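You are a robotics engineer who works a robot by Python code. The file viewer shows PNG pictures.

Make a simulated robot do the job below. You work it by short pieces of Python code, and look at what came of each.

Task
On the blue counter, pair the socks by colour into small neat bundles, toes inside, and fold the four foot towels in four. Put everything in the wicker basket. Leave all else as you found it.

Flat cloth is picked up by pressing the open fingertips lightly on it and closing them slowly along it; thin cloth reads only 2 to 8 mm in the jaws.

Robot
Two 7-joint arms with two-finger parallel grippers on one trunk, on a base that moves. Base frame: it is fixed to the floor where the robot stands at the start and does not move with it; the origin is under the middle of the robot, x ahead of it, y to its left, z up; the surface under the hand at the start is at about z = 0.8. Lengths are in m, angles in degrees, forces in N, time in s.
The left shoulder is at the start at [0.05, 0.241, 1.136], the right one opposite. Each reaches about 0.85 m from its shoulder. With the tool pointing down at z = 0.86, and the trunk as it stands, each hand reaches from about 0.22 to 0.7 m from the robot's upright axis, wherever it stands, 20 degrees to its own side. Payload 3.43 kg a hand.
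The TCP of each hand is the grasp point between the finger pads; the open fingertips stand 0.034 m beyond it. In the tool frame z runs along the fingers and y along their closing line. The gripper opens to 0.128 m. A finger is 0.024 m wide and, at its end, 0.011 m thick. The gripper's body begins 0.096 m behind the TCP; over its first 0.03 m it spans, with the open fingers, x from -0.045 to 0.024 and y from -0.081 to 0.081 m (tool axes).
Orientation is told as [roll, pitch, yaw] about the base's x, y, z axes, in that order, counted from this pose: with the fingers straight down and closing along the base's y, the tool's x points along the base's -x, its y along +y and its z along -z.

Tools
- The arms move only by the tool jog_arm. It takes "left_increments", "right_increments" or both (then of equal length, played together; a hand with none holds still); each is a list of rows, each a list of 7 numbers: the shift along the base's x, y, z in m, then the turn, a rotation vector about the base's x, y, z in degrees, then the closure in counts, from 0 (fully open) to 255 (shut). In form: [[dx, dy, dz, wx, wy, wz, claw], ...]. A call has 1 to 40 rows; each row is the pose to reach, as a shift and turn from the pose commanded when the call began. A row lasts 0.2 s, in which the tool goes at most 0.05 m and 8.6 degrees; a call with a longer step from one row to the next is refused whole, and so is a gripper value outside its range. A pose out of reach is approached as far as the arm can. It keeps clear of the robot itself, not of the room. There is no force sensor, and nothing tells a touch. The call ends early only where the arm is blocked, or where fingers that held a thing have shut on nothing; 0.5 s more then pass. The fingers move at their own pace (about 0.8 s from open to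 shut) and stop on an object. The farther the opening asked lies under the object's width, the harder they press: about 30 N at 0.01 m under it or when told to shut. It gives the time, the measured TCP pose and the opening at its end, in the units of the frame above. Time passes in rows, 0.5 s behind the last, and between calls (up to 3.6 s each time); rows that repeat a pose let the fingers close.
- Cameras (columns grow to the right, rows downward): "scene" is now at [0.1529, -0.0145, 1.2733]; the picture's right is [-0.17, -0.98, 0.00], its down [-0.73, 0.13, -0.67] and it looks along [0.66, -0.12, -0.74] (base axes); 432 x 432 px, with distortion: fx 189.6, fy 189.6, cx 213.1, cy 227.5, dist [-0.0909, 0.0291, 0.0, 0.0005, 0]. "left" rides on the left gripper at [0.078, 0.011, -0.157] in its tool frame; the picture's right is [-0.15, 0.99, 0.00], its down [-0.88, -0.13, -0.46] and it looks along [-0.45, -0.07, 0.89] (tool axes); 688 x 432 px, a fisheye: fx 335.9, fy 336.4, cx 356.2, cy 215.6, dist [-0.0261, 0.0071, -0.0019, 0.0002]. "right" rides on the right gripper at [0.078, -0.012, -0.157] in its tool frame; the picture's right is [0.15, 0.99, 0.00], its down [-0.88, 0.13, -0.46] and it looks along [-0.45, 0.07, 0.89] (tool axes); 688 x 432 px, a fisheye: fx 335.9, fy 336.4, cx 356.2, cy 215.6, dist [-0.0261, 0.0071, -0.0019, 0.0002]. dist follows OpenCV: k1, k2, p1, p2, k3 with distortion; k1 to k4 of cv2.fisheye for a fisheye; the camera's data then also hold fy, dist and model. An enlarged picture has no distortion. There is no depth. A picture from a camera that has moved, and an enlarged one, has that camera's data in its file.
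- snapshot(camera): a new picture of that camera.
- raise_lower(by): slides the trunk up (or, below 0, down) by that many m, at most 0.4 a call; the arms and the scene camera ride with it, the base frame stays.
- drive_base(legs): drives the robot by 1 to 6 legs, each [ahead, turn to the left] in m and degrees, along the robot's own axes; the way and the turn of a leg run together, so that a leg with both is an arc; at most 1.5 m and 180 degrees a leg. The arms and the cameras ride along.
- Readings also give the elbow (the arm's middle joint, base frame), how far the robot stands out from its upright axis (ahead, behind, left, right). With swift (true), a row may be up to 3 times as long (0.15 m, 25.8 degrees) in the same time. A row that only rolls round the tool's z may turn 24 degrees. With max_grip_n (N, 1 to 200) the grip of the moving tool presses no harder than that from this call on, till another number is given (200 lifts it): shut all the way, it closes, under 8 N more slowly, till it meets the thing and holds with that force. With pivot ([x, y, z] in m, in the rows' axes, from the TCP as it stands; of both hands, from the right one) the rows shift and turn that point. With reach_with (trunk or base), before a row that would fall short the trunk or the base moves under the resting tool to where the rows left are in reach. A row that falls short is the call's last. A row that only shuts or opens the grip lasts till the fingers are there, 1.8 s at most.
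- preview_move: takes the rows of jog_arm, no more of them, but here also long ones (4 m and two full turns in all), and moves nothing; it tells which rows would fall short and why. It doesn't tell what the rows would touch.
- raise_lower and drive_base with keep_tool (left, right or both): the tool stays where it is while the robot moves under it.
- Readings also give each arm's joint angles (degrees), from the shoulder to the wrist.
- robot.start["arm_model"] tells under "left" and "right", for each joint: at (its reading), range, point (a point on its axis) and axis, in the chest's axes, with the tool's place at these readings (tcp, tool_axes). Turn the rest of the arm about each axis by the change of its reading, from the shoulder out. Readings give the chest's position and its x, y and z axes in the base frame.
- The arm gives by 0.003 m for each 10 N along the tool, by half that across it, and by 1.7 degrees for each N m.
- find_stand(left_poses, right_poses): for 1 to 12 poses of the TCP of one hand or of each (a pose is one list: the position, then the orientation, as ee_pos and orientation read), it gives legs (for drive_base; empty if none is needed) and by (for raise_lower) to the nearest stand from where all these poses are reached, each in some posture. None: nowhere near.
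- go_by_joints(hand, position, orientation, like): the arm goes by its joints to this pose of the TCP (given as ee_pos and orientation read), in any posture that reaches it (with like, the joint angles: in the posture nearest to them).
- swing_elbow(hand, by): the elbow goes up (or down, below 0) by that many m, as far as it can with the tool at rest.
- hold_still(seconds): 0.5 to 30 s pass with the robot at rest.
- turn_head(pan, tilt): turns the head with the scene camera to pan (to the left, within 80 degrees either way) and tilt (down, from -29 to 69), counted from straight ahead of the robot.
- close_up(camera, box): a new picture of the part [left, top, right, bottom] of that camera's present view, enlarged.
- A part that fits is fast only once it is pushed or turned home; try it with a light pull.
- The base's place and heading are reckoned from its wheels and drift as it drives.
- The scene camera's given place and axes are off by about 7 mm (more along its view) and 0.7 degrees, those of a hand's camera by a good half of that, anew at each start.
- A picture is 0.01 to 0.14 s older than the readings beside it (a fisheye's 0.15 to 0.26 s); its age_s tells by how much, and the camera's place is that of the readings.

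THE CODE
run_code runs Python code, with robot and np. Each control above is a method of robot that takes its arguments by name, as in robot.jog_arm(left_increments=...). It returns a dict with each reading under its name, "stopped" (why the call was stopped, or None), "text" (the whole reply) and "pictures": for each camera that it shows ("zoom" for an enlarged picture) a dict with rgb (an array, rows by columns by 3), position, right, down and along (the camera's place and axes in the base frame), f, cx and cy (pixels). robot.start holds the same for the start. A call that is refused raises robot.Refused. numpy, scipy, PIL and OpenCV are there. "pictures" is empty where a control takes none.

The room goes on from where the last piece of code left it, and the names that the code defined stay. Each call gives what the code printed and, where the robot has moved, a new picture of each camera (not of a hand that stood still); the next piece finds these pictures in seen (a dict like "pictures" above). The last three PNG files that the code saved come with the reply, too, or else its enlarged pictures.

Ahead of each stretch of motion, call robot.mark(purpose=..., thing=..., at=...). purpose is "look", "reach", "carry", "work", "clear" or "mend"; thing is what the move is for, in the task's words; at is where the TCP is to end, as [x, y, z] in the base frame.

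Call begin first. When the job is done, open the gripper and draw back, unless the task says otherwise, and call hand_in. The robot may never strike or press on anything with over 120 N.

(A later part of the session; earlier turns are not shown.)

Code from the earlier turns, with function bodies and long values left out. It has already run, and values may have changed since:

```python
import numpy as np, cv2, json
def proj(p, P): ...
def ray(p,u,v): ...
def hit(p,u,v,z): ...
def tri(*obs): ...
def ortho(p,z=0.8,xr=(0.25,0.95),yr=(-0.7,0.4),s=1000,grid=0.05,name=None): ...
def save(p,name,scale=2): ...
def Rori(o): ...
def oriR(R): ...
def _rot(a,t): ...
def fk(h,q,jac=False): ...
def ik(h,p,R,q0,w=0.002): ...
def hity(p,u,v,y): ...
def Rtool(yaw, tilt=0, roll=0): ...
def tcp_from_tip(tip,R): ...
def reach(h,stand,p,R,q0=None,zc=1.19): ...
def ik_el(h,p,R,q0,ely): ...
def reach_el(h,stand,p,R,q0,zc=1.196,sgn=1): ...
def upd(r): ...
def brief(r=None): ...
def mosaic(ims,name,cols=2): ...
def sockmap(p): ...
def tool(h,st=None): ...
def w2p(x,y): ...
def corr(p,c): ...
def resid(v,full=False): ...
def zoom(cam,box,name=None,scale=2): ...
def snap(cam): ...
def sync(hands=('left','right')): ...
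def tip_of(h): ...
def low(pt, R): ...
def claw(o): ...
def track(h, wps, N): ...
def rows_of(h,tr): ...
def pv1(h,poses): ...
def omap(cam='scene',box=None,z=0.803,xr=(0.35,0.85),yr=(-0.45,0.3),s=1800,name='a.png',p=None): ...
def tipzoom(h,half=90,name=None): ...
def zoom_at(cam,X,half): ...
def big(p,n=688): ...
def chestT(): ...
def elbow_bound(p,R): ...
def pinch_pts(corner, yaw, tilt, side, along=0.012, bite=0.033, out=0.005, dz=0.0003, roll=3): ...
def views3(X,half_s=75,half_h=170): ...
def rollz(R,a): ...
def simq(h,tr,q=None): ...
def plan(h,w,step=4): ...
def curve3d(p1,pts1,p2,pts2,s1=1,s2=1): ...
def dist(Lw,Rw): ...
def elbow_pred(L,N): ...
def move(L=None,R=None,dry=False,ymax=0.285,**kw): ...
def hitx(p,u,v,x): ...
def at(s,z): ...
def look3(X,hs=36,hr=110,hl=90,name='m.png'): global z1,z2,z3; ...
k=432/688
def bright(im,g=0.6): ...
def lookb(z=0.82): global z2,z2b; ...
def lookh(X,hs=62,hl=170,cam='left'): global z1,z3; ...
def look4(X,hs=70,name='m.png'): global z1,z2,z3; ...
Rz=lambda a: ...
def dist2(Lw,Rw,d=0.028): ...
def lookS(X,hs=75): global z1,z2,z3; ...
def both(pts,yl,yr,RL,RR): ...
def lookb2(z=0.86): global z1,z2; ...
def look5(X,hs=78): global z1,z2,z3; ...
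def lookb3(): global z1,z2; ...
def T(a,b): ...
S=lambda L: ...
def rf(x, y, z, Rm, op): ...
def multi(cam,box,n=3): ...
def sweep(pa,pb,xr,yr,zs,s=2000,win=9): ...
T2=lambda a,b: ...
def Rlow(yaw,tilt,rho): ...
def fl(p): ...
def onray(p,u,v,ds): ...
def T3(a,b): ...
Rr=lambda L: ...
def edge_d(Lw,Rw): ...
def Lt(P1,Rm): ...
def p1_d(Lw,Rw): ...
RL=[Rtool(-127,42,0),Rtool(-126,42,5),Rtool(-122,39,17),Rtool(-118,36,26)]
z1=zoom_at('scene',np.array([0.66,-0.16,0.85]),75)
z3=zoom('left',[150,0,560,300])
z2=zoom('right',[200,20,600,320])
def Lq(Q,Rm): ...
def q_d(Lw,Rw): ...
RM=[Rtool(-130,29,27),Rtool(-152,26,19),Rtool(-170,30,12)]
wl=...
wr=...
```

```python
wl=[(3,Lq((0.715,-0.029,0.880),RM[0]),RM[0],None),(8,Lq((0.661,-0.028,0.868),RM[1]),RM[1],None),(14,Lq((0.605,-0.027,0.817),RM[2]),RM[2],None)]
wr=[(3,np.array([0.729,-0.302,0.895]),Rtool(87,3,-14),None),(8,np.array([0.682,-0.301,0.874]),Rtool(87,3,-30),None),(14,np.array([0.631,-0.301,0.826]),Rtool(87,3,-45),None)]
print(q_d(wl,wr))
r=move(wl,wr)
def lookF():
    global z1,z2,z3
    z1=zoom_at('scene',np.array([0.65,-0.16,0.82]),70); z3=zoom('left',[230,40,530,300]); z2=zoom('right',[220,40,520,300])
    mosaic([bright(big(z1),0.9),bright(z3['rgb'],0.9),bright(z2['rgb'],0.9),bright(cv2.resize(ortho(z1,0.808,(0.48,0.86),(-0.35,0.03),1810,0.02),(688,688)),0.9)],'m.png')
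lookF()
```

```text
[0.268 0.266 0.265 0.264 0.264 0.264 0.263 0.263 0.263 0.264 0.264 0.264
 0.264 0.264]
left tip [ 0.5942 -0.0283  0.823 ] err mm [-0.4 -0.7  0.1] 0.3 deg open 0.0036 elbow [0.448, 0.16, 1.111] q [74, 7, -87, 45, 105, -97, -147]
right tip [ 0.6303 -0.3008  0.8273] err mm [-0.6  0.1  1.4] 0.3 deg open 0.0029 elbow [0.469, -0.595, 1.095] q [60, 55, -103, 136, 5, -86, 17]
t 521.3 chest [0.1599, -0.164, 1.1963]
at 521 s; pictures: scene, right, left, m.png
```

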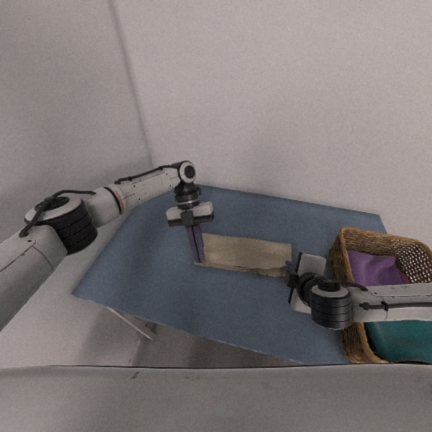

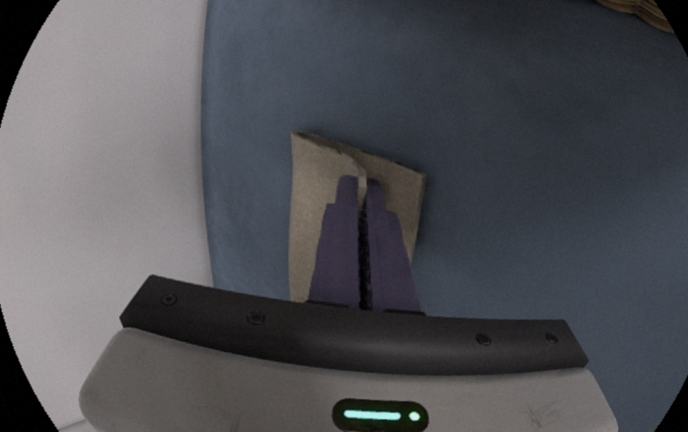

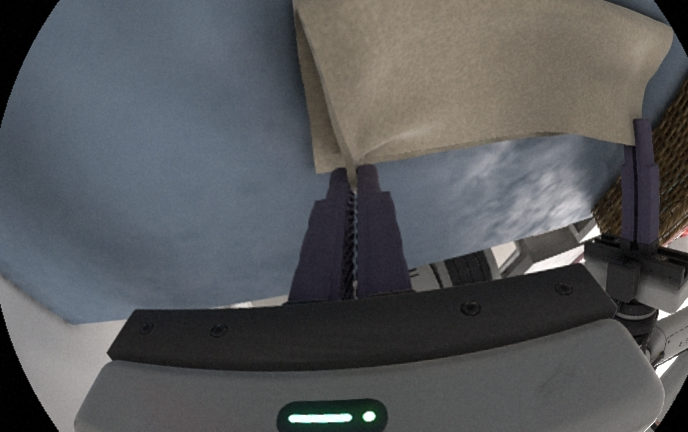

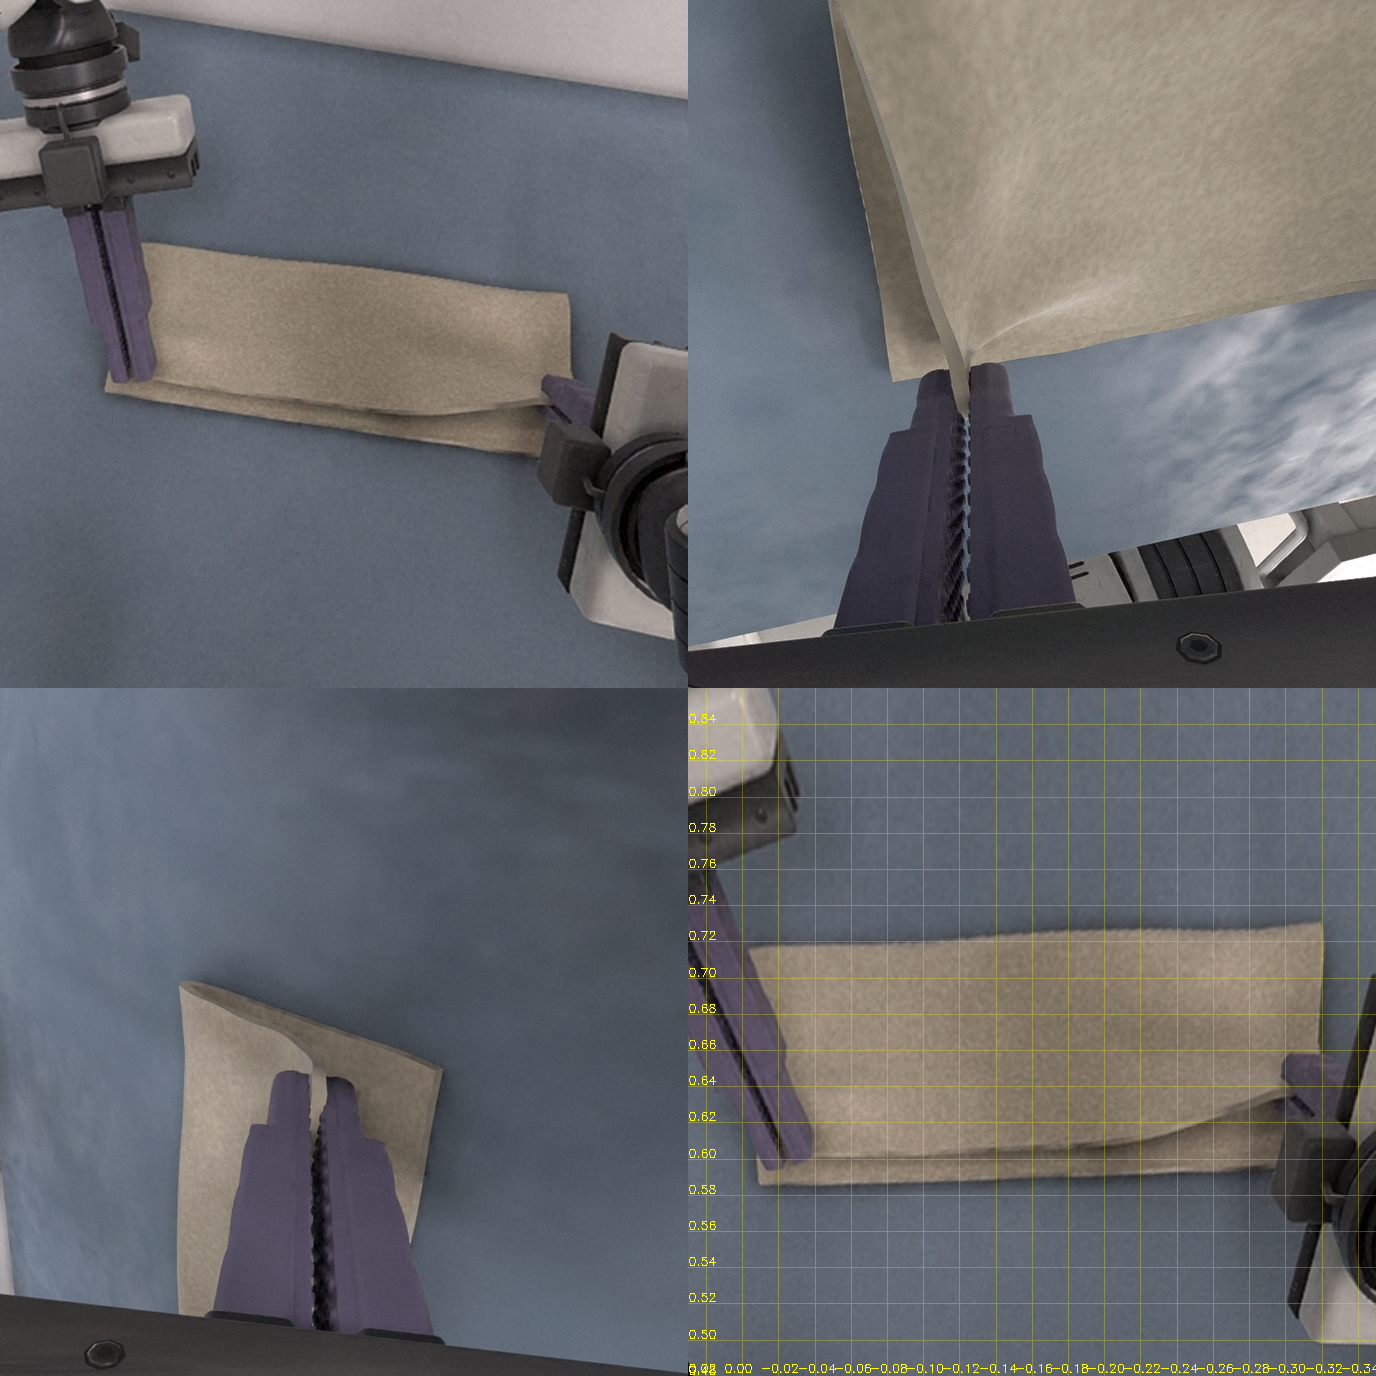

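```python
Ra=RM[2]; Rb=Rtool(87,3,-45)
wl=[(2,np.array([0.583,-0.027,0.821]),Ra,None),(3,None,None,None),(6,np.array([0.583,-0.025,0.821]),Ra,0.022),(10,np.array([0.584,0.004,0.823]),Rtool(-170,28,6),0.022),(13,np.array([0.596,0.015,0.875]),Rtool(-160,24,10),0.022)]
wr=[(2,np.array([0.624,-0.301,0.824]),Rb,None),(3,None,None,None),(6,np.array([0.624,-0.301,0.825]),Rb,0.018),(10,np.array([0.588,-0.301,0.828]),Rb,0.018),(13,np.array([0.585,-0.296,0.875]),Rtool(80,3,-35),0.018)]
print(q_d(wl,wr)); plan('left',wl,3); plan('right',wr,3); move(wl,wr,dry=True)
```

```text
[0.264 0.265 0.265 0.265 0.266 0.267 0.271 0.279 0.289 0.297 0.301 0.303
 0.304]
  left 3 [73, 10, -87, 51, 105, -96, -144] [0.443 0.174 1.108]
  left 6 [73, 10, -87, 51, 105, -96, -144] [0.442 0.175 1.108]
  left 9 [75, 11, -89, 53, 103, -97, -142] [0.442 0.183 1.115]
  left 12 [78, 19, -86, 63, 104, -96, -133] [0.429 0.223 1.135]
  left 13 [79, 22, -85, 67, 105, -94, -129] [0.422 0.238 1.139]
  step 0.026 4.0 every row is in reach
  right 3 [59, 55, -104, 136, 4, -87, 18] [ 0.468 -0.594  1.091]
  right 6 [59, 55, -104, 136, 4, -87, 18] [ 0.468 -0.594  1.092]
  right 9 [56, 54, -105, 140, 0, -92, 20] [ 0.465 -0.592  1.083]
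  right 12 [61, 53, -96, 145, 20, -99, 20] [ 0.481 -0.583  1.097]
  right 13 [64, 52, -92, 144, 29, -101, 20] [ 0.487 -0.578  1.104]
  step 0.024 4.1 right hand would fall short: row 12 (row 12: joint 4 at its end (1 is at the shoulder); short by 0.013 m and 2.0 degrees; the last pose is in reach with the tru
left elbow y bound 0.239, predicted+margin 0.239 at row 13, hand ext 0.154
left rows 13 max step 0.026 m 4.0 deg
right rows 13 max step 0.024 m 4.1 deg
preview: right hand would fall short: row 12 (row 12: joint 4 at its end (1 is at the shoulder); short by 0.013 m and 2.0 degrees; the last pose is in reach with the trunk moved by -0.2 m; with reach_with the robot looks for a place from which the rows are in reach)
at 521 s; pictures: scene
```

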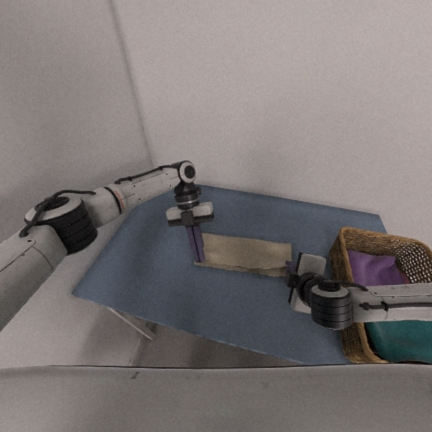

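```python
wl=wl[:-1]+[(14,np.array([0.60,0.02,0.885]),Rtool(-158,24,10),0.022)]
wr=wr[:-1]+[(14,np.array([0.598,-0.285,0.88]),Rtool(74,3,-25),0.018)]
robot.mark(purpose='clear',thing='beige foot towel',at=[0.59,-0.285,0.91])
r=move(wl,wr)
lookF()
```

```text
left tip [0.5994 0.0196 0.8857] err mm [-0.7 -0.3  0.7] 0.5 deg open 0.0216 elbow [0.42, 0.243, 1.144] q [80, 23, -84, 67, 106, -94, -127]
right tip [ 0.5974 -0.2852  0.881 ] err mm [-0.5 -0.3  1. ] 0.4 deg open 0.018 elbow [0.5, -0.569, 1.118] q [68, 50, -84, 136, 48, -99, 19]
t 524.8 chest [0.1599, -0.1642, 1.195]
at 525 s; pictures: scene, right, left, m.png
```

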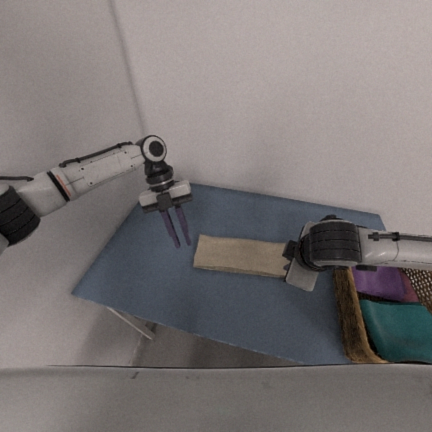

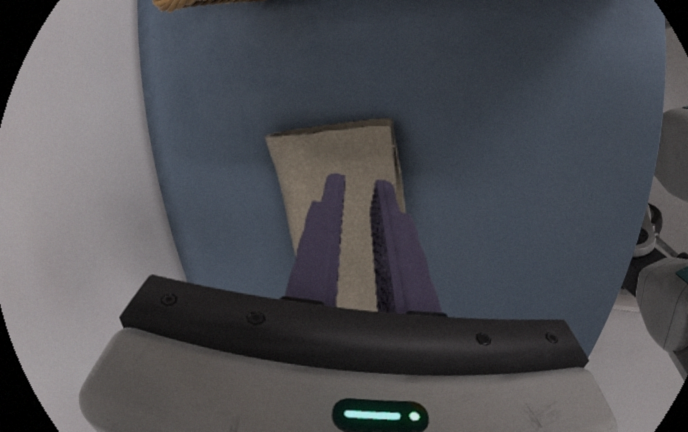

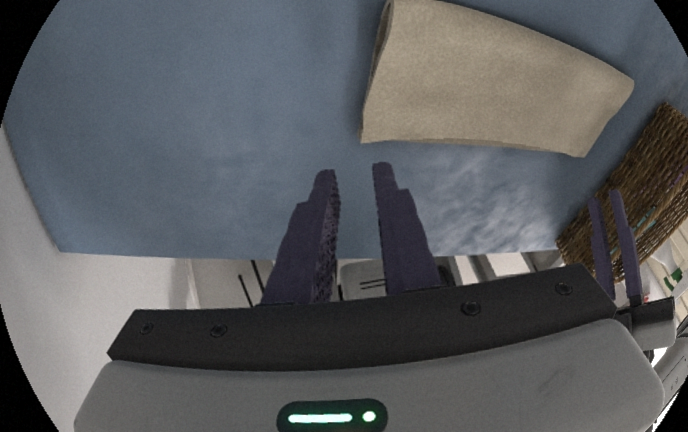

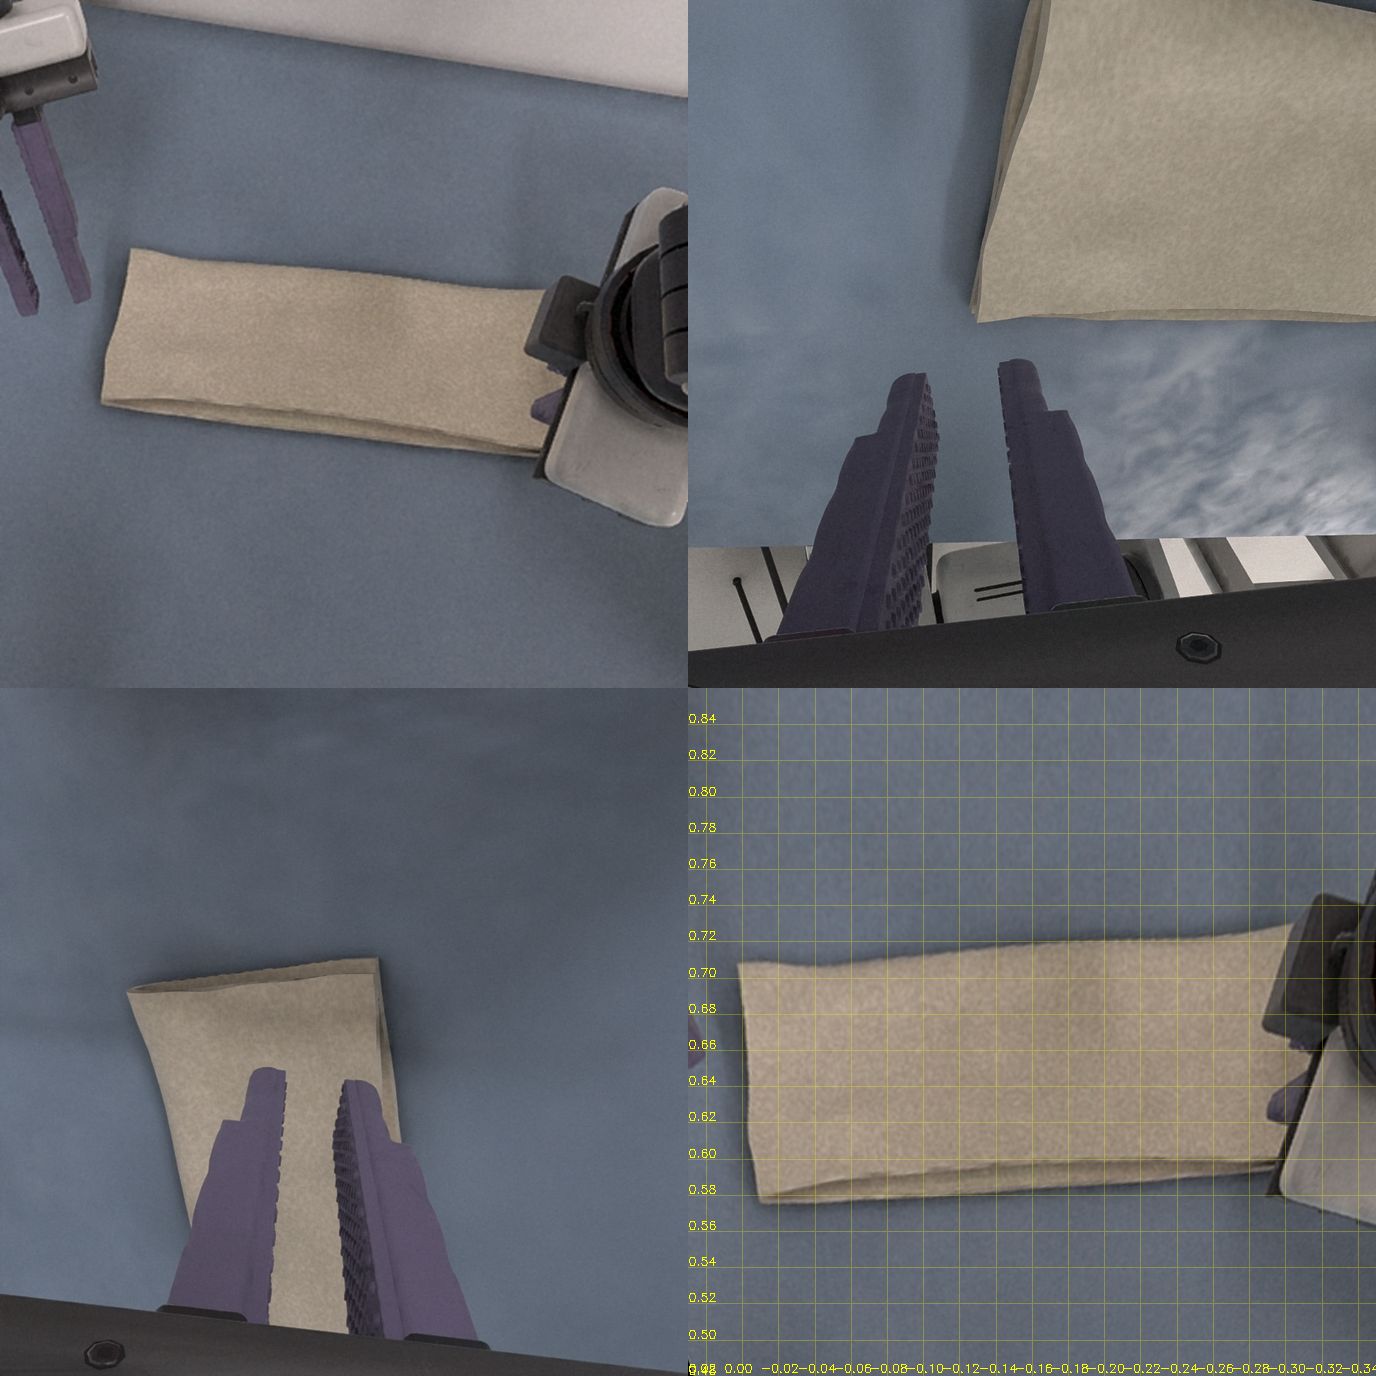

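```python
print('left near',hit(z3,978-688,322,0.808),hit(z1,102*k,403*k,0.808)); print('left mid',hit(z3,1003-688,165,0.808), 'left far',hit(z1,131*k,249*k,0.815))
print('right near',hit(z2,378,958-688,0.804),'top',hit(z2,374,974-688,0.808),'right far',hit(z2,128,991-688,0.81))
c0,c1,Rp,op=pinch_pts((0.640,-0.002),4,8,+1,along=-0.010,bite=0.036,out=0.007,dz=0.002,roll=4); print(c0,c1,op)
wl=[(5,np.array([0.69,0.075,0.965]),Rtool(-125,12,20),None),(11,np.array([0.78,0.13,1.03]),Rtool(-90,0,26),0.03)]
wr=[(6,np.array([0.625,-0.20,0.905]),Rtool(40,6,-12),op),(13,c0+np.array([0,-0.004,0.035]),Rp,op)]
plan('left',wl,2); plan('right',wr,3); move(wl,wr,dry=True)
```

```text
left near [ 0.57584111 -0.00812148  0.808     ] [ 0.57593142 -0.01085163  0.808     ]
left mid [0.64441992 0.00080843 0.808     ] left far [7.01195453e-01 1.98353105e-04 8.15000000e-01]
right near [ 0.59742821 -0.31989478  0.804     ] top [ 0.59805148 -0.31427662  0.808     ] right far [ 0.72376643 -0.30943967  0.81      ]
[ 0.64200015 -0.01628745  0.80354199] [ 0.64329065 -0.03474239  0.80354199] 0.043
  left 2 [81, 31, -82, 76, 104, -86, -115] [0.397 0.278 1.154]
  left 4 [84, 35, -80, 77, 101, -81, -105] [0.385 0.295 1.172]
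  left 6 [88, 36, -80, 78, 96, -77, -92] [0.38  0.3   1.188]
  left 8 [92, 34, -82, 74, 90, -77, -80] [0.39  0.29  1.207]
  left 10 [95, 31, -84, 73, 83, -76, -66] [0.399 0.278 1.223]
  left 11 [96, 30, -86, 74, 79, -77, -57] [0.402 0.274 1.227]
  step 0.033 7.8 every row is in reach
  right 3 [69, 41, -78, 126, 58, -104, 33] [ 0.523 -0.529  1.112]
  right 6 [70, 30, -73, 111, 64, -107, 46] [ 0.546 -0.469  1.107]
  right 9 [69, 13, -74, 93, 59, -105, 59] [ 0.551 -0.383  1.091]
  right 12 [67, -2, -75, 72, 54, -99, 70] [ 0.534 -0.302  1.081]
  right 13 [67, -3, -74, 69, 53, -99, 74] [ 0.53  -0.295  1.079]
  step 0.037 5.9 every row is in reach
left elbow y bound 0.303, predicted+margin 0.303 at row 5, hand ext 0.245
left rows 13 max step 0.033 m 7.8 deg
right rows 13 max step 0.037 m 5.9 deg
preview: every row is in reach
at 525 s; pictures: scene
```

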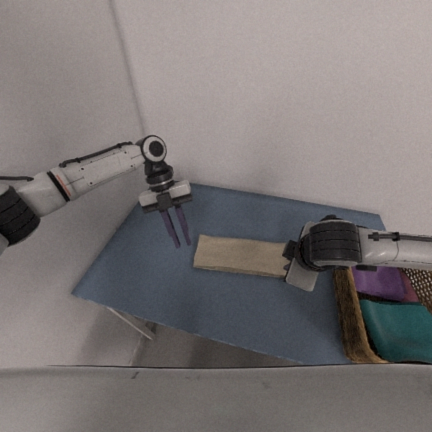

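```python
wl=[(5,np.array([0.668,0.075,0.965]),Rtool(-135,14,5),None),(11,np.array([0.745,0.14,1.04]),Rtool(-100,0,10),0.03)]
plan('left',wl,2)
robot.mark(purpose='reach',thing='beige foot towel',at=(c1-0.034*Rp[:,2]).round(3).tolist())
r=move(wl,wr)
z2=zoom('right',[220,20,520,280]); z1=zoom_at('scene',np.array([0.64,-0.03,0.82]),45)
mosaic([bright(big(z1),0.9),bright(z2['rgb'],0.9),bright(cv2.resize(ortho(z2,0.808,(0.55,0.73),(-0.13,0.05),3822,0.01),(688,688)),0.9)],'m.png')
```

```text
left 2 [83, 25, -84, 70, 104, -93, -118] [0.416 0.254 1.16 ]
  left 4 [88, 25, -84, 65, 103, -95, -111] [0.419 0.252 1.187]
  left 6 [92, 25, -84, 62, 101, -95, -104] [0.419 0.251 1.208]
  left 8 [96, 24, -85, 56, 98, -94, -96] [0.421 0.246 1.229]
  left 10 [99, 23, -86, 54, 94, -92, -86] [0.422 0.24  1.245]
  left 11 [100, 23, -87, 57, 92, -91, -78] [0.42  0.243 1.248]
  step 0.030 6.6 every row is in reach
left tip [0.7446 0.1398 1.0407] err mm [-0.4 -0.2  0.7] 0.4 deg open 0.0288 elbow [0.419, 0.243, 1.251] q [101, 23, -89, 57, 93, -90, -77]
right tip [ 0.6411 -0.0195  0.8396] err mm [-0.9  0.9  1.1] 0.3 deg open 0.0428 elbow [0.539, -0.297, 1.1] q [72, -2, -81, 69, 60, -95, 77]
t 527.8 chest [0.1599, -0.164, 1.1954]
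at 528 s; pictures: scene, right, left, m.png
```

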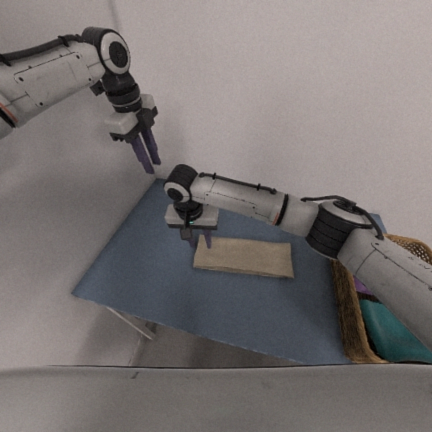

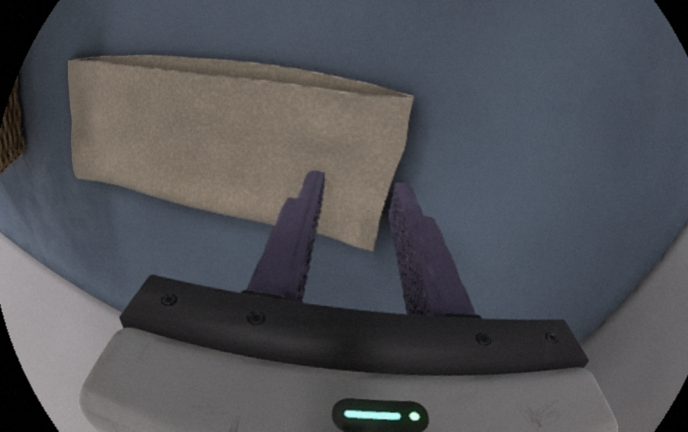

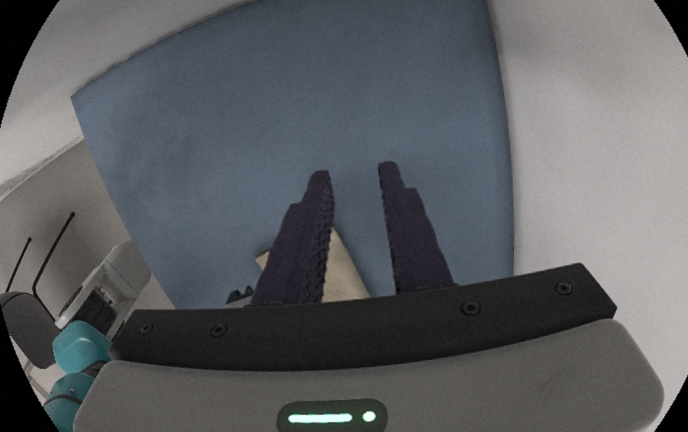

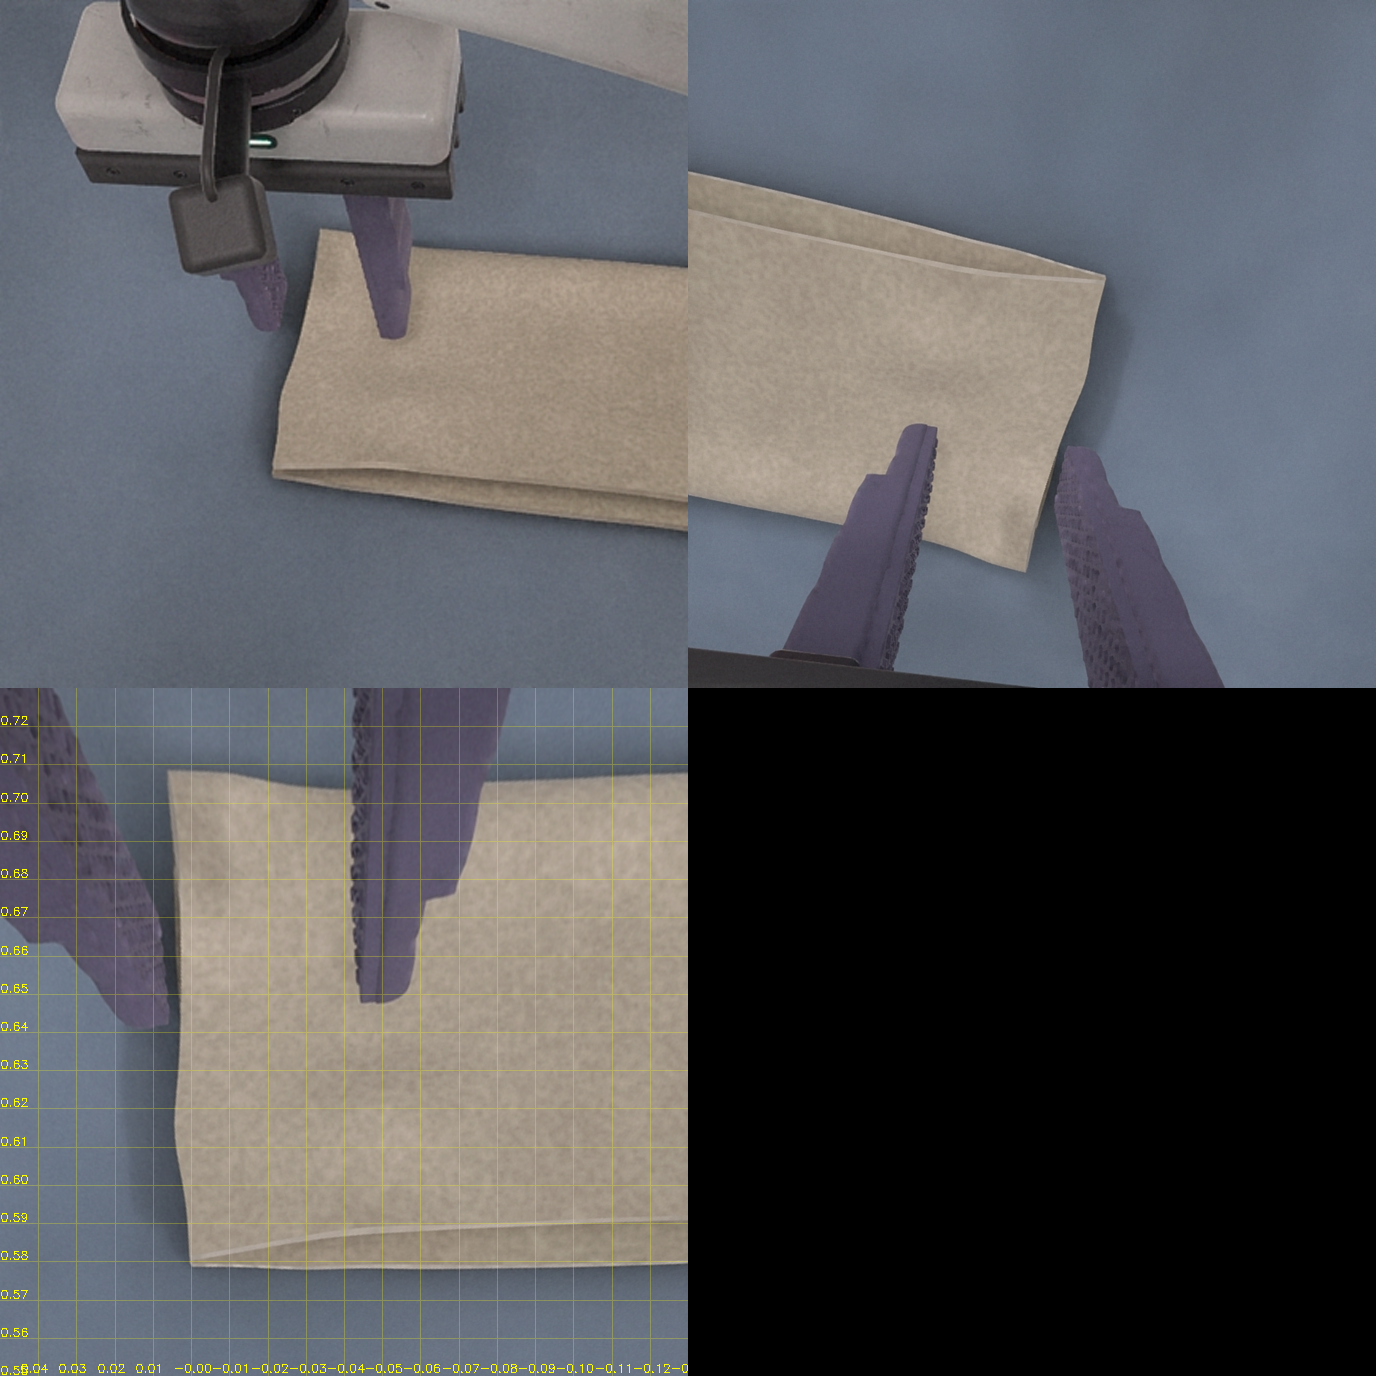

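```python
c0,c1,Rp,op=pinch_pts((0.641,0.002),3,8,+1,along=-0.010,bite=0.036,out=0.007,dz=0.002,roll=4); print(c0,c1,op)
wr=[(2,c0+np.array([0,0,0.010]),Rp,op),(4,c0,Rp,op),(5,c0,Rp,op),(11,c1,Rp,0.0),(13,c1,Rp,0.0)]
r=move(R=wr)
z2=zoom('right',[220,20,520,280]); z1=zoom_at('scene',np.array([0.64,-0.03,0.82]),35)
mosaic([bright(big(z1),0.9),bright(z2['rgb'],0.9)],'m.png')
```

```text
[ 0.6427505  -0.01232018  0.80354199] [ 0.64371871 -0.03079483  0.80354199] 0.043
right tip [ 0.6435 -0.0293  0.807 ] err mm [-0.3  1.4  3.5] 0.3 deg open 0.0072 elbow [0.536, -0.306, 1.083] q [68, -1, -82, 69, 58, -92, 76]
t 530.4 chest [0.1597, -0.1641, 1.1954]
at 530 s; pictures: scene, right, m.png
```

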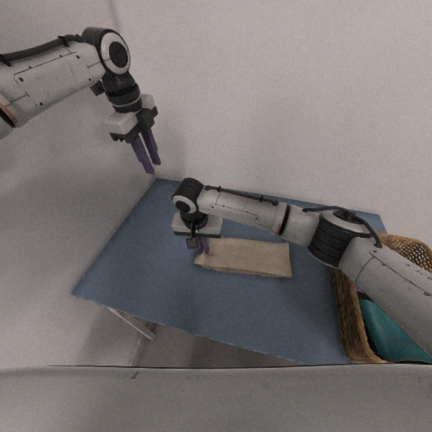

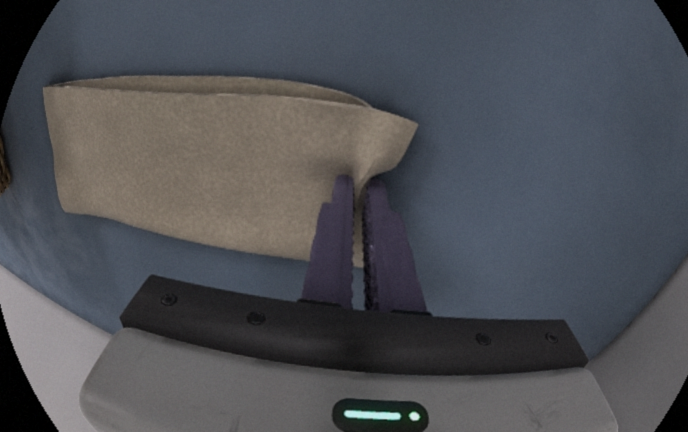

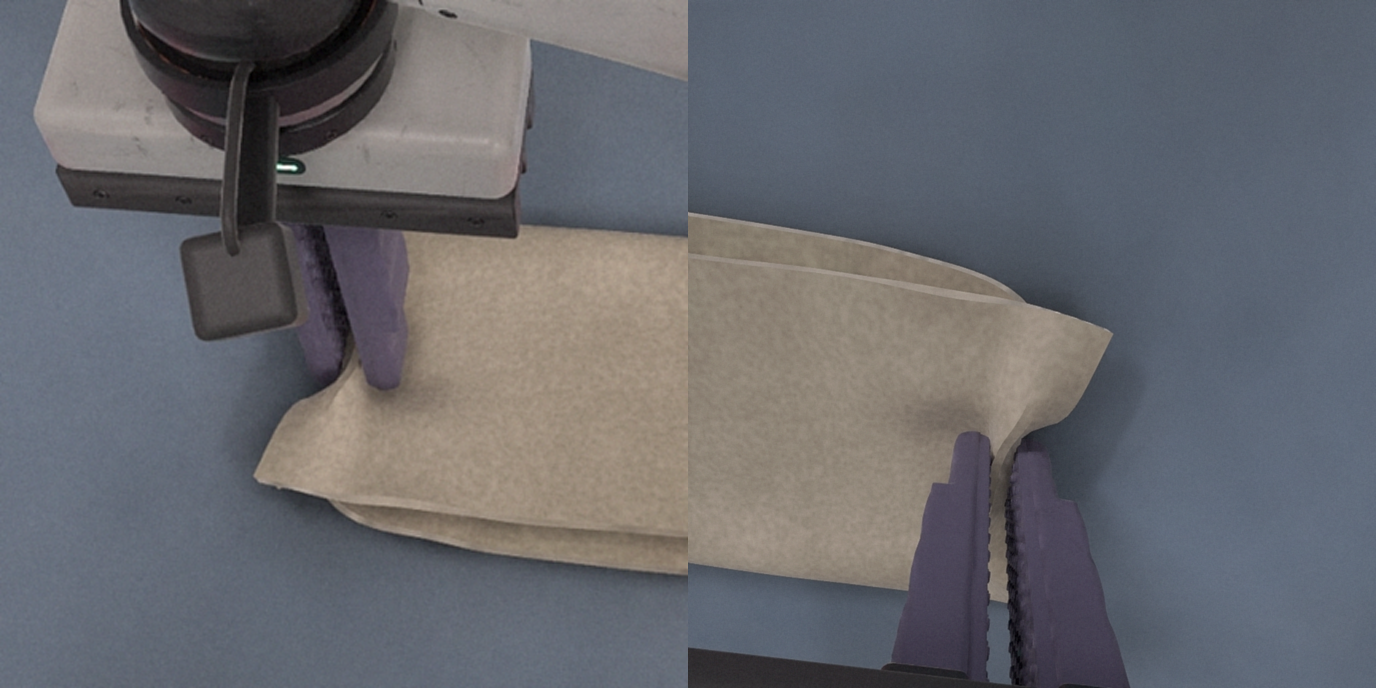

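```python
wr=[(4,np.array([0.646,-0.062,0.865]),Rtool(3,8,3),None),(9,np.array([0.652,-0.15,0.910]),Rtool(4,7,13),None),(14,np.array([0.658,-0.24,0.882]),Rtool(4,6,19),None),(19,np.array([0.661,-0.290,0.825]),Rtool(4.5,5,16),None)]
plan('right',wr,4)
robot.mark(purpose='work',thing='beige foot towel',at=[0.658,-0.30,0.857])
r=move(R=wr)
look3(np.array([0.66,-0.25,0.81]),45,150,0)
```

```text
right 4 [70, 11, -75, 86, 62, -94, 79] [ 0.551 -0.371  1.095]
  right 8 [68, 29, -67, 101, 69, -92, 75] [ 0.543 -0.466  1.099]
  right 12 [62, 46, -62, 108, 75, -85, 65] [ 0.503 -0.552  1.095]
  right 16 [55, 55, -61, 108, 77, -77, 55] [ 0.467 -0.596  1.093]
  right 19 [52, 57, -62, 105, 76, -75, 51] [ 0.458 -0.602  1.088]
  step 0.023 2.0 every row is in reach
right tip [ 0.6612 -0.2894  0.8261] err mm [0.  0.4 1. ] 0.5 deg open 0.0068 elbow [0.457, -0.604, 1.09] q [52, 57, -62, 106, 76, -74, 51]
t 534.6 chest [0.1599, -0.164, 1.1965]
at 535 s; pictures: scene, right, m.png
```

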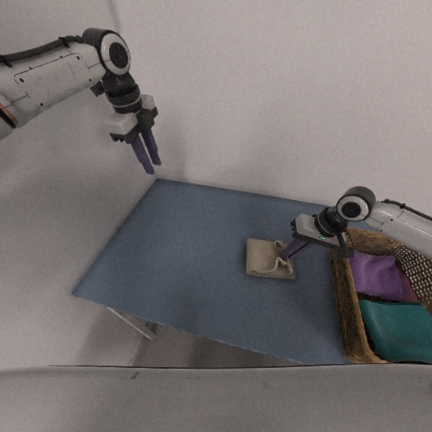

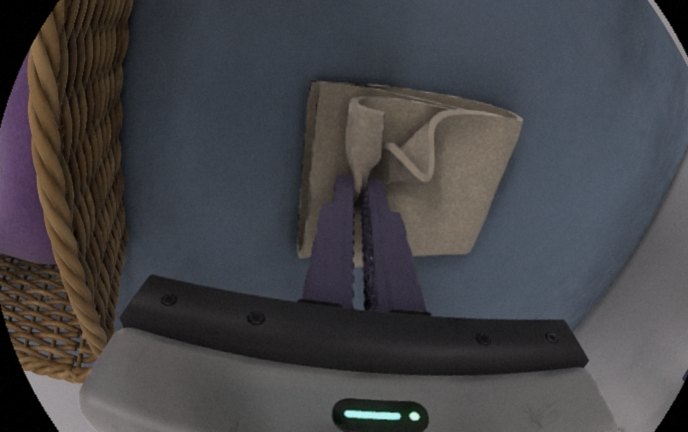

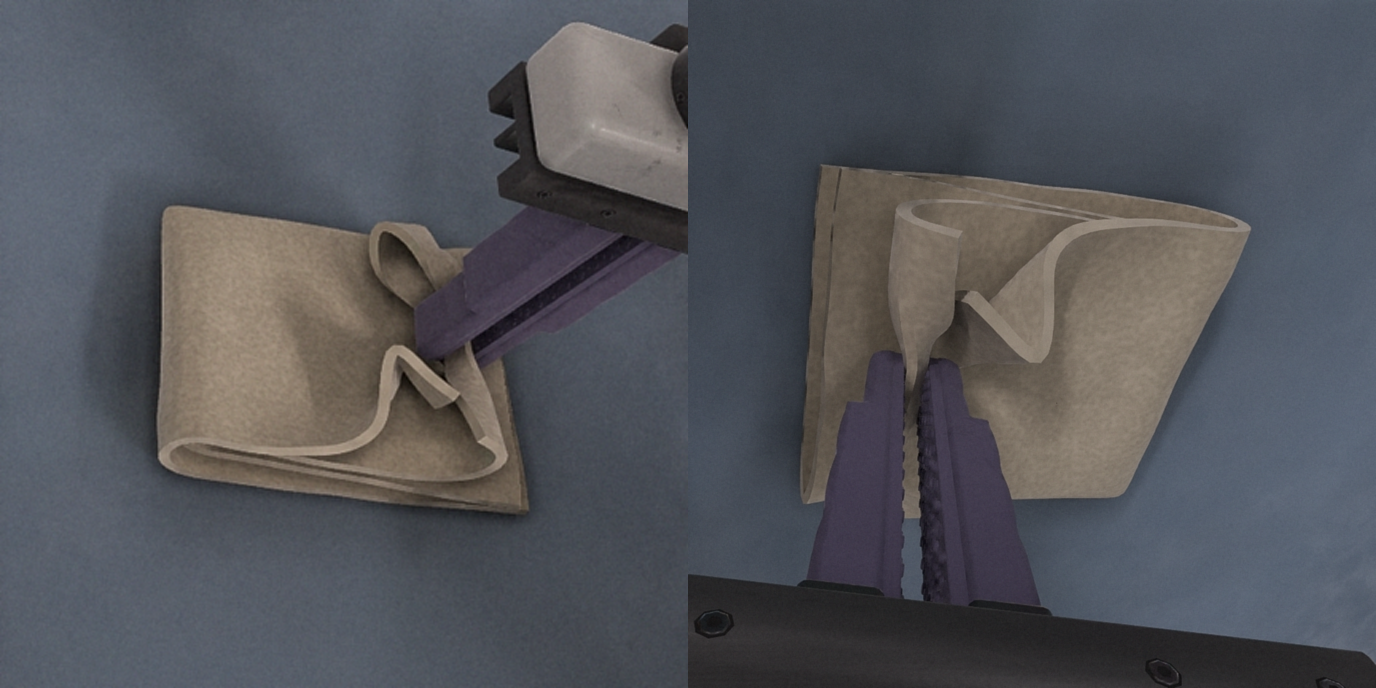

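```python
x=0.661
w=[(1,np.array([x,-0.292,0.824]),Rtool(4.5,5,16),None),(4,np.array([x,-0.291,0.825]),Rtool(4.5,5,15),0.022),(9,np.array([x+0.002,-0.324,0.825]),Rtool(4.5,5,5),0.022),(12,np.array([x+0.002,-0.322,0.875]),Rtool(4.5,5,2),0.022)]
robot.mark(purpose='clear',thing='beige foot towel',at=[0.66,-0.322,0.91])
r=move(R=w)
look3(np.array([0.66,-0.24,0.81]),45,150,0)
```

```text
right tip [ 0.6625 -0.3215  0.8765] err mm [-0.6  0.4  1.5] 0.3 deg open 0.0216 elbow [0.482, -0.587, 1.109] q [61, 54, -63, 109, 72, -93, 57]
t 537.4 chest [0.16, -0.1641, 1.1965]
at 537 s; pictures: scene, right, m.png
```

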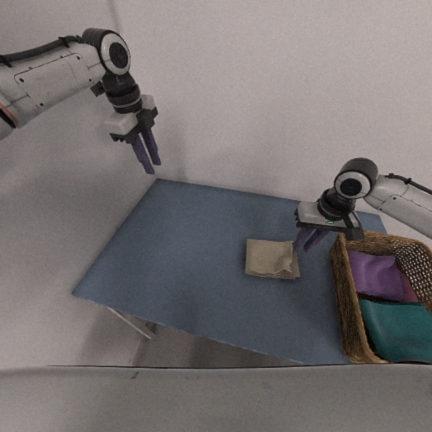

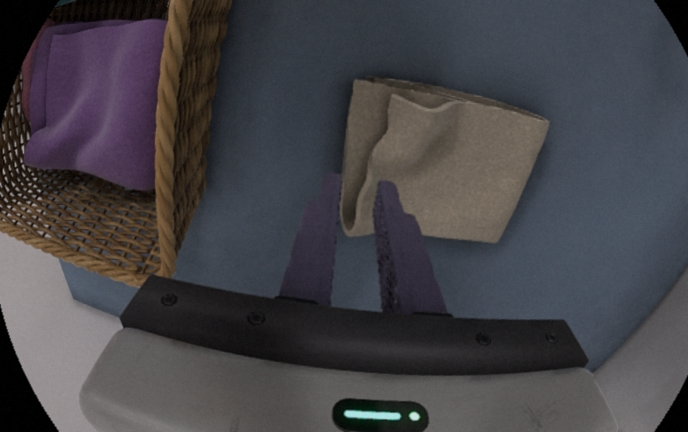

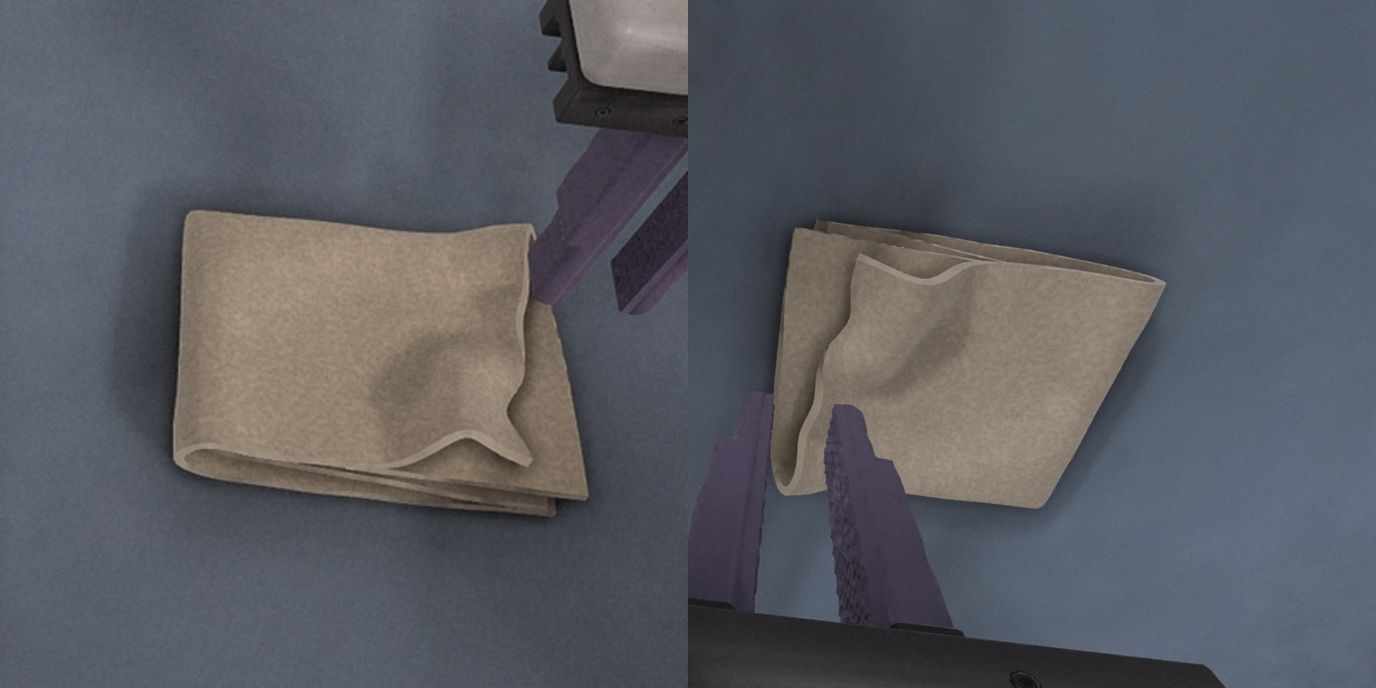

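```python
def T4(a,b):
    X,e=tri((z1,a[0]*k,a[1]*k),(z2,b[0]-688,b[1])); return X.round(3).tolist(),round(e[0],4)
print('near crease',T4((174,458),(1165,283)),'far crease',T4((187,212),(1041,507)))
print('inner corner',T4((588,497),(794,228)),'bottom corner',T4((555,514),(817,221)),'top corner',T4((532,461),(859,254)))
print(hit(z2,1103-688,395,0.812),hit(z1,178*k,335*k,0.815))
za=zoom('scene',[350,285,432,368]); mosaic([bright(big(za)),bright(cv2.resize(ortho(za,0.87,(0.38,0.66),(-0.69,-0.41),2457,0.02),(688,688)))],'m.png')
```

```text
near crease ([0.586, -0.172, 0.818], 0.0016) far crease ([0.713, -0.167, 0.819], 0.0005)
inner corner ([0.601, -0.337, 0.819], 0.0015) bottom corner ([0.598, -0.327, 0.807], 0.0019) top corner ([0.602, -0.31, 0.836], 0.0007)
[ 0.64485676 -0.16423522  0.812     ] [ 0.64602146 -0.16937498  0.815     ]
at 537 s; pictures: m.png
```

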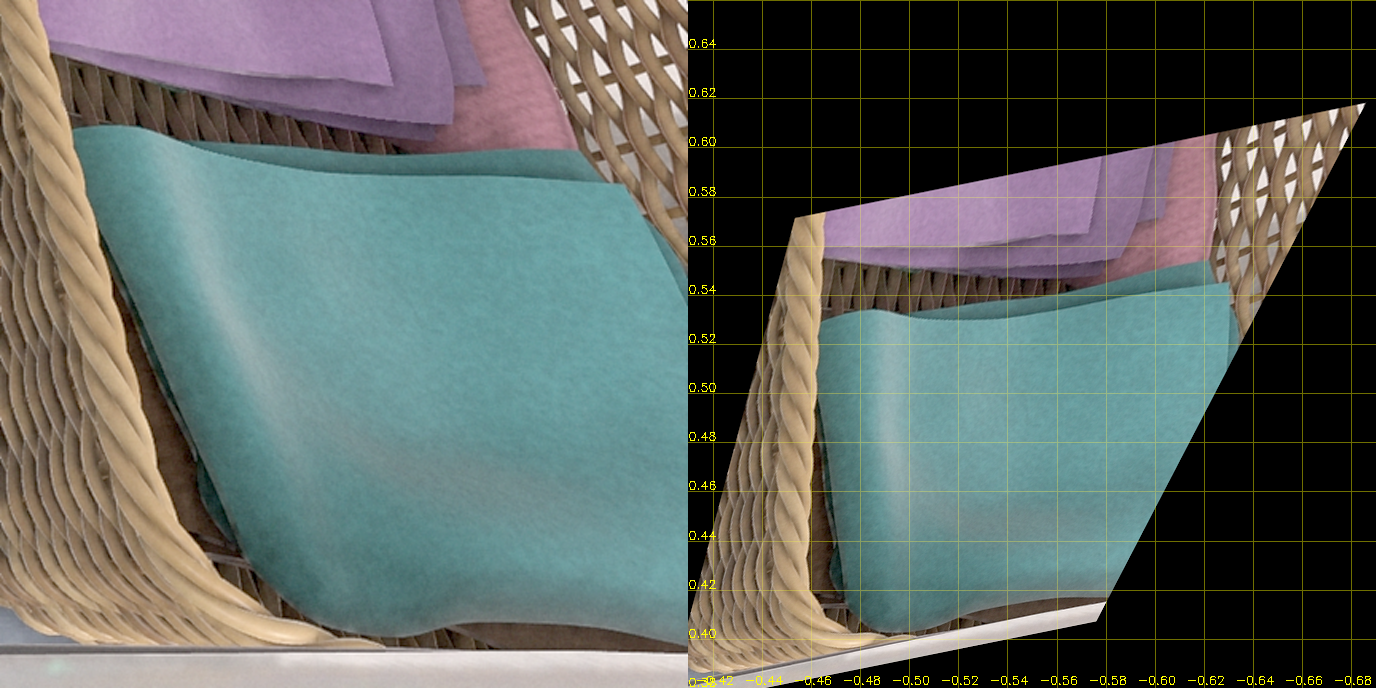

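```python
c0,c1,Rp,op=pinch_pts((0.651,-0.166),3,-1,+1,along=0,bite=0.054,out=0.010,dz=0.008,roll=10); c1=c1+np.array([0,0.006,0.001]); print(c0,c1)
w=[(5,c0+np.array([0,-0.012,0.06]),Rtool(3,0,-6),op),(8,c0+np.array([0,0,0.012]),Rp,op),(10,c0,Rp,op),(11,c0,Rp,op),(17,c1,Rp,0.0),(19,c1,Rp,0.0)]
plan('right',w,5)
w2=[(2,c1+[0,0,0.03],Rp,None),(5,np.array([0.648,-0.235,0.875]),Rtool(3,-1,-5),None),(8,np.array([0.642,-0.275,0.975]),Rtool(3,0,4),None),(12,np.array([0.625,-0.36,1.075]),Rtool(3,2,15),None),(16,np.array([0.56,-0.51,1.075]),Rtool(3,2,18),None),(21,np.array([0.485,-0.635,1.035]),Rtool(3,-1,8),None),(24,np.array([0.483,-0.645,1.0]),Rtool(3,-1,3),None),(32,np.array([0.484,-0.535,0.90]),Rtool(3,-2,-11),None),(35,np.array([0.484,-0.505,0.90]),Rtool(3,-4,-8),None),(39,np.array([0.50,-0.505,0.98]),Rtool(3,-4,0),None)]
plan('right',[(4,c1+[0,0,0.05],Rp,None)]+[(a+2,b,c,d) for a,b,c,d in w2[1:-1]]+[(40,)+w2[-1][1:]],3)
```

```text
[ 0.65077829 -0.18803764  0.80802363] [ 0.65229603 -0.21099789  0.80902363]
  right 5 [68, 26, -71, 92, 68, -105, 70] [ 0.545 -0.451  1.094]
  right 10 [65, 20, -76, 83, 63, -101, 69] [ 0.542 -0.42   1.074]
  right 15 [64, 23, -76, 86, 64, -101, 68] [ 0.54  -0.436  1.074]
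  right 19 [64, 24, -76, 86, 64, -101, 68] [ 0.539 -0.442  1.075]
  step 0.036 1.9 every row is in reach
  right 3 [67, 30, -71, 95, 67, -105, 68] [ 0.539 -0.473  1.093]
  right 6 [67, 29, -70, 94, 69, -106, 68] [ 0.541 -0.469  1.094]
  right 9 [69, 40, -61, 104, 79, -107, 67] [ 0.527 -0.525  1.119]
  right 12 [74, 52, -49, 108, 93, -111, 63] [ 0.5   -0.581  1.155]
  right 15 [71, 70, -39, 110, 105, -109, 52] [ 0.431 -0.647  1.172]
  right 18 [62, 100, -41, 110, 119, -100, 27] [ 0.292 -0.697  1.23 ]
  right 21 [64, 116, -51, 109, 118, -98, 9] [ 0.214 -0.69   1.261]
  right 24 [64, 121, -59, 112, 112, -94, 4] [ 0.191 -0.684  1.269]
  right 27 [63, 122, -64, 118, 105, -87, 8] [ 0.191 -0.684  1.271]
  right 30 [59, 117, -67, 129, 95, -81, 23] [ 0.215 -0.689  1.268]
  right 33 [55, 106, -66, 137, 83, -84, 43] [ 0.271 -0.697  1.242]
  right 36 [55, 98, -64, 139, 83, -90, 52] [ 0.309 -0.696  1.217]
  right 39 [61, 100, -57, 134, 98, -95, 44] [ 0.295 -0.697  1.224]
  right 40 [64, 101, -55, 131, 102, -97, 41] [ 0.29  -0.697  1.226]
  step 0.046 3.4 every row is in reach
at 537 s; pictures: scene
```

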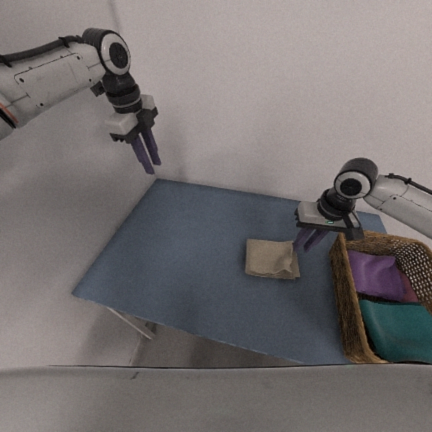

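```python
robot.mark(purpose='reach',thing='beige foot towel',at=(c1-0.034*Rp[:,2]).round(3).tolist())
r=move(R=w)
look3(np.array([0.655,-0.24,0.82]),45,150,0)
```

```text
right tip [ 0.6526 -0.2103  0.8122] err mm [0.2 0.6 3.2] 0.2 deg open 0.0108 elbow [0.545, -0.444, 1.087] q [67, 25, -79, 87, 67, -99, 69]
t 541.5 chest [0.1597, -0.1641, 1.1956]
at 541 s; pictures: scene, right, m.png
```

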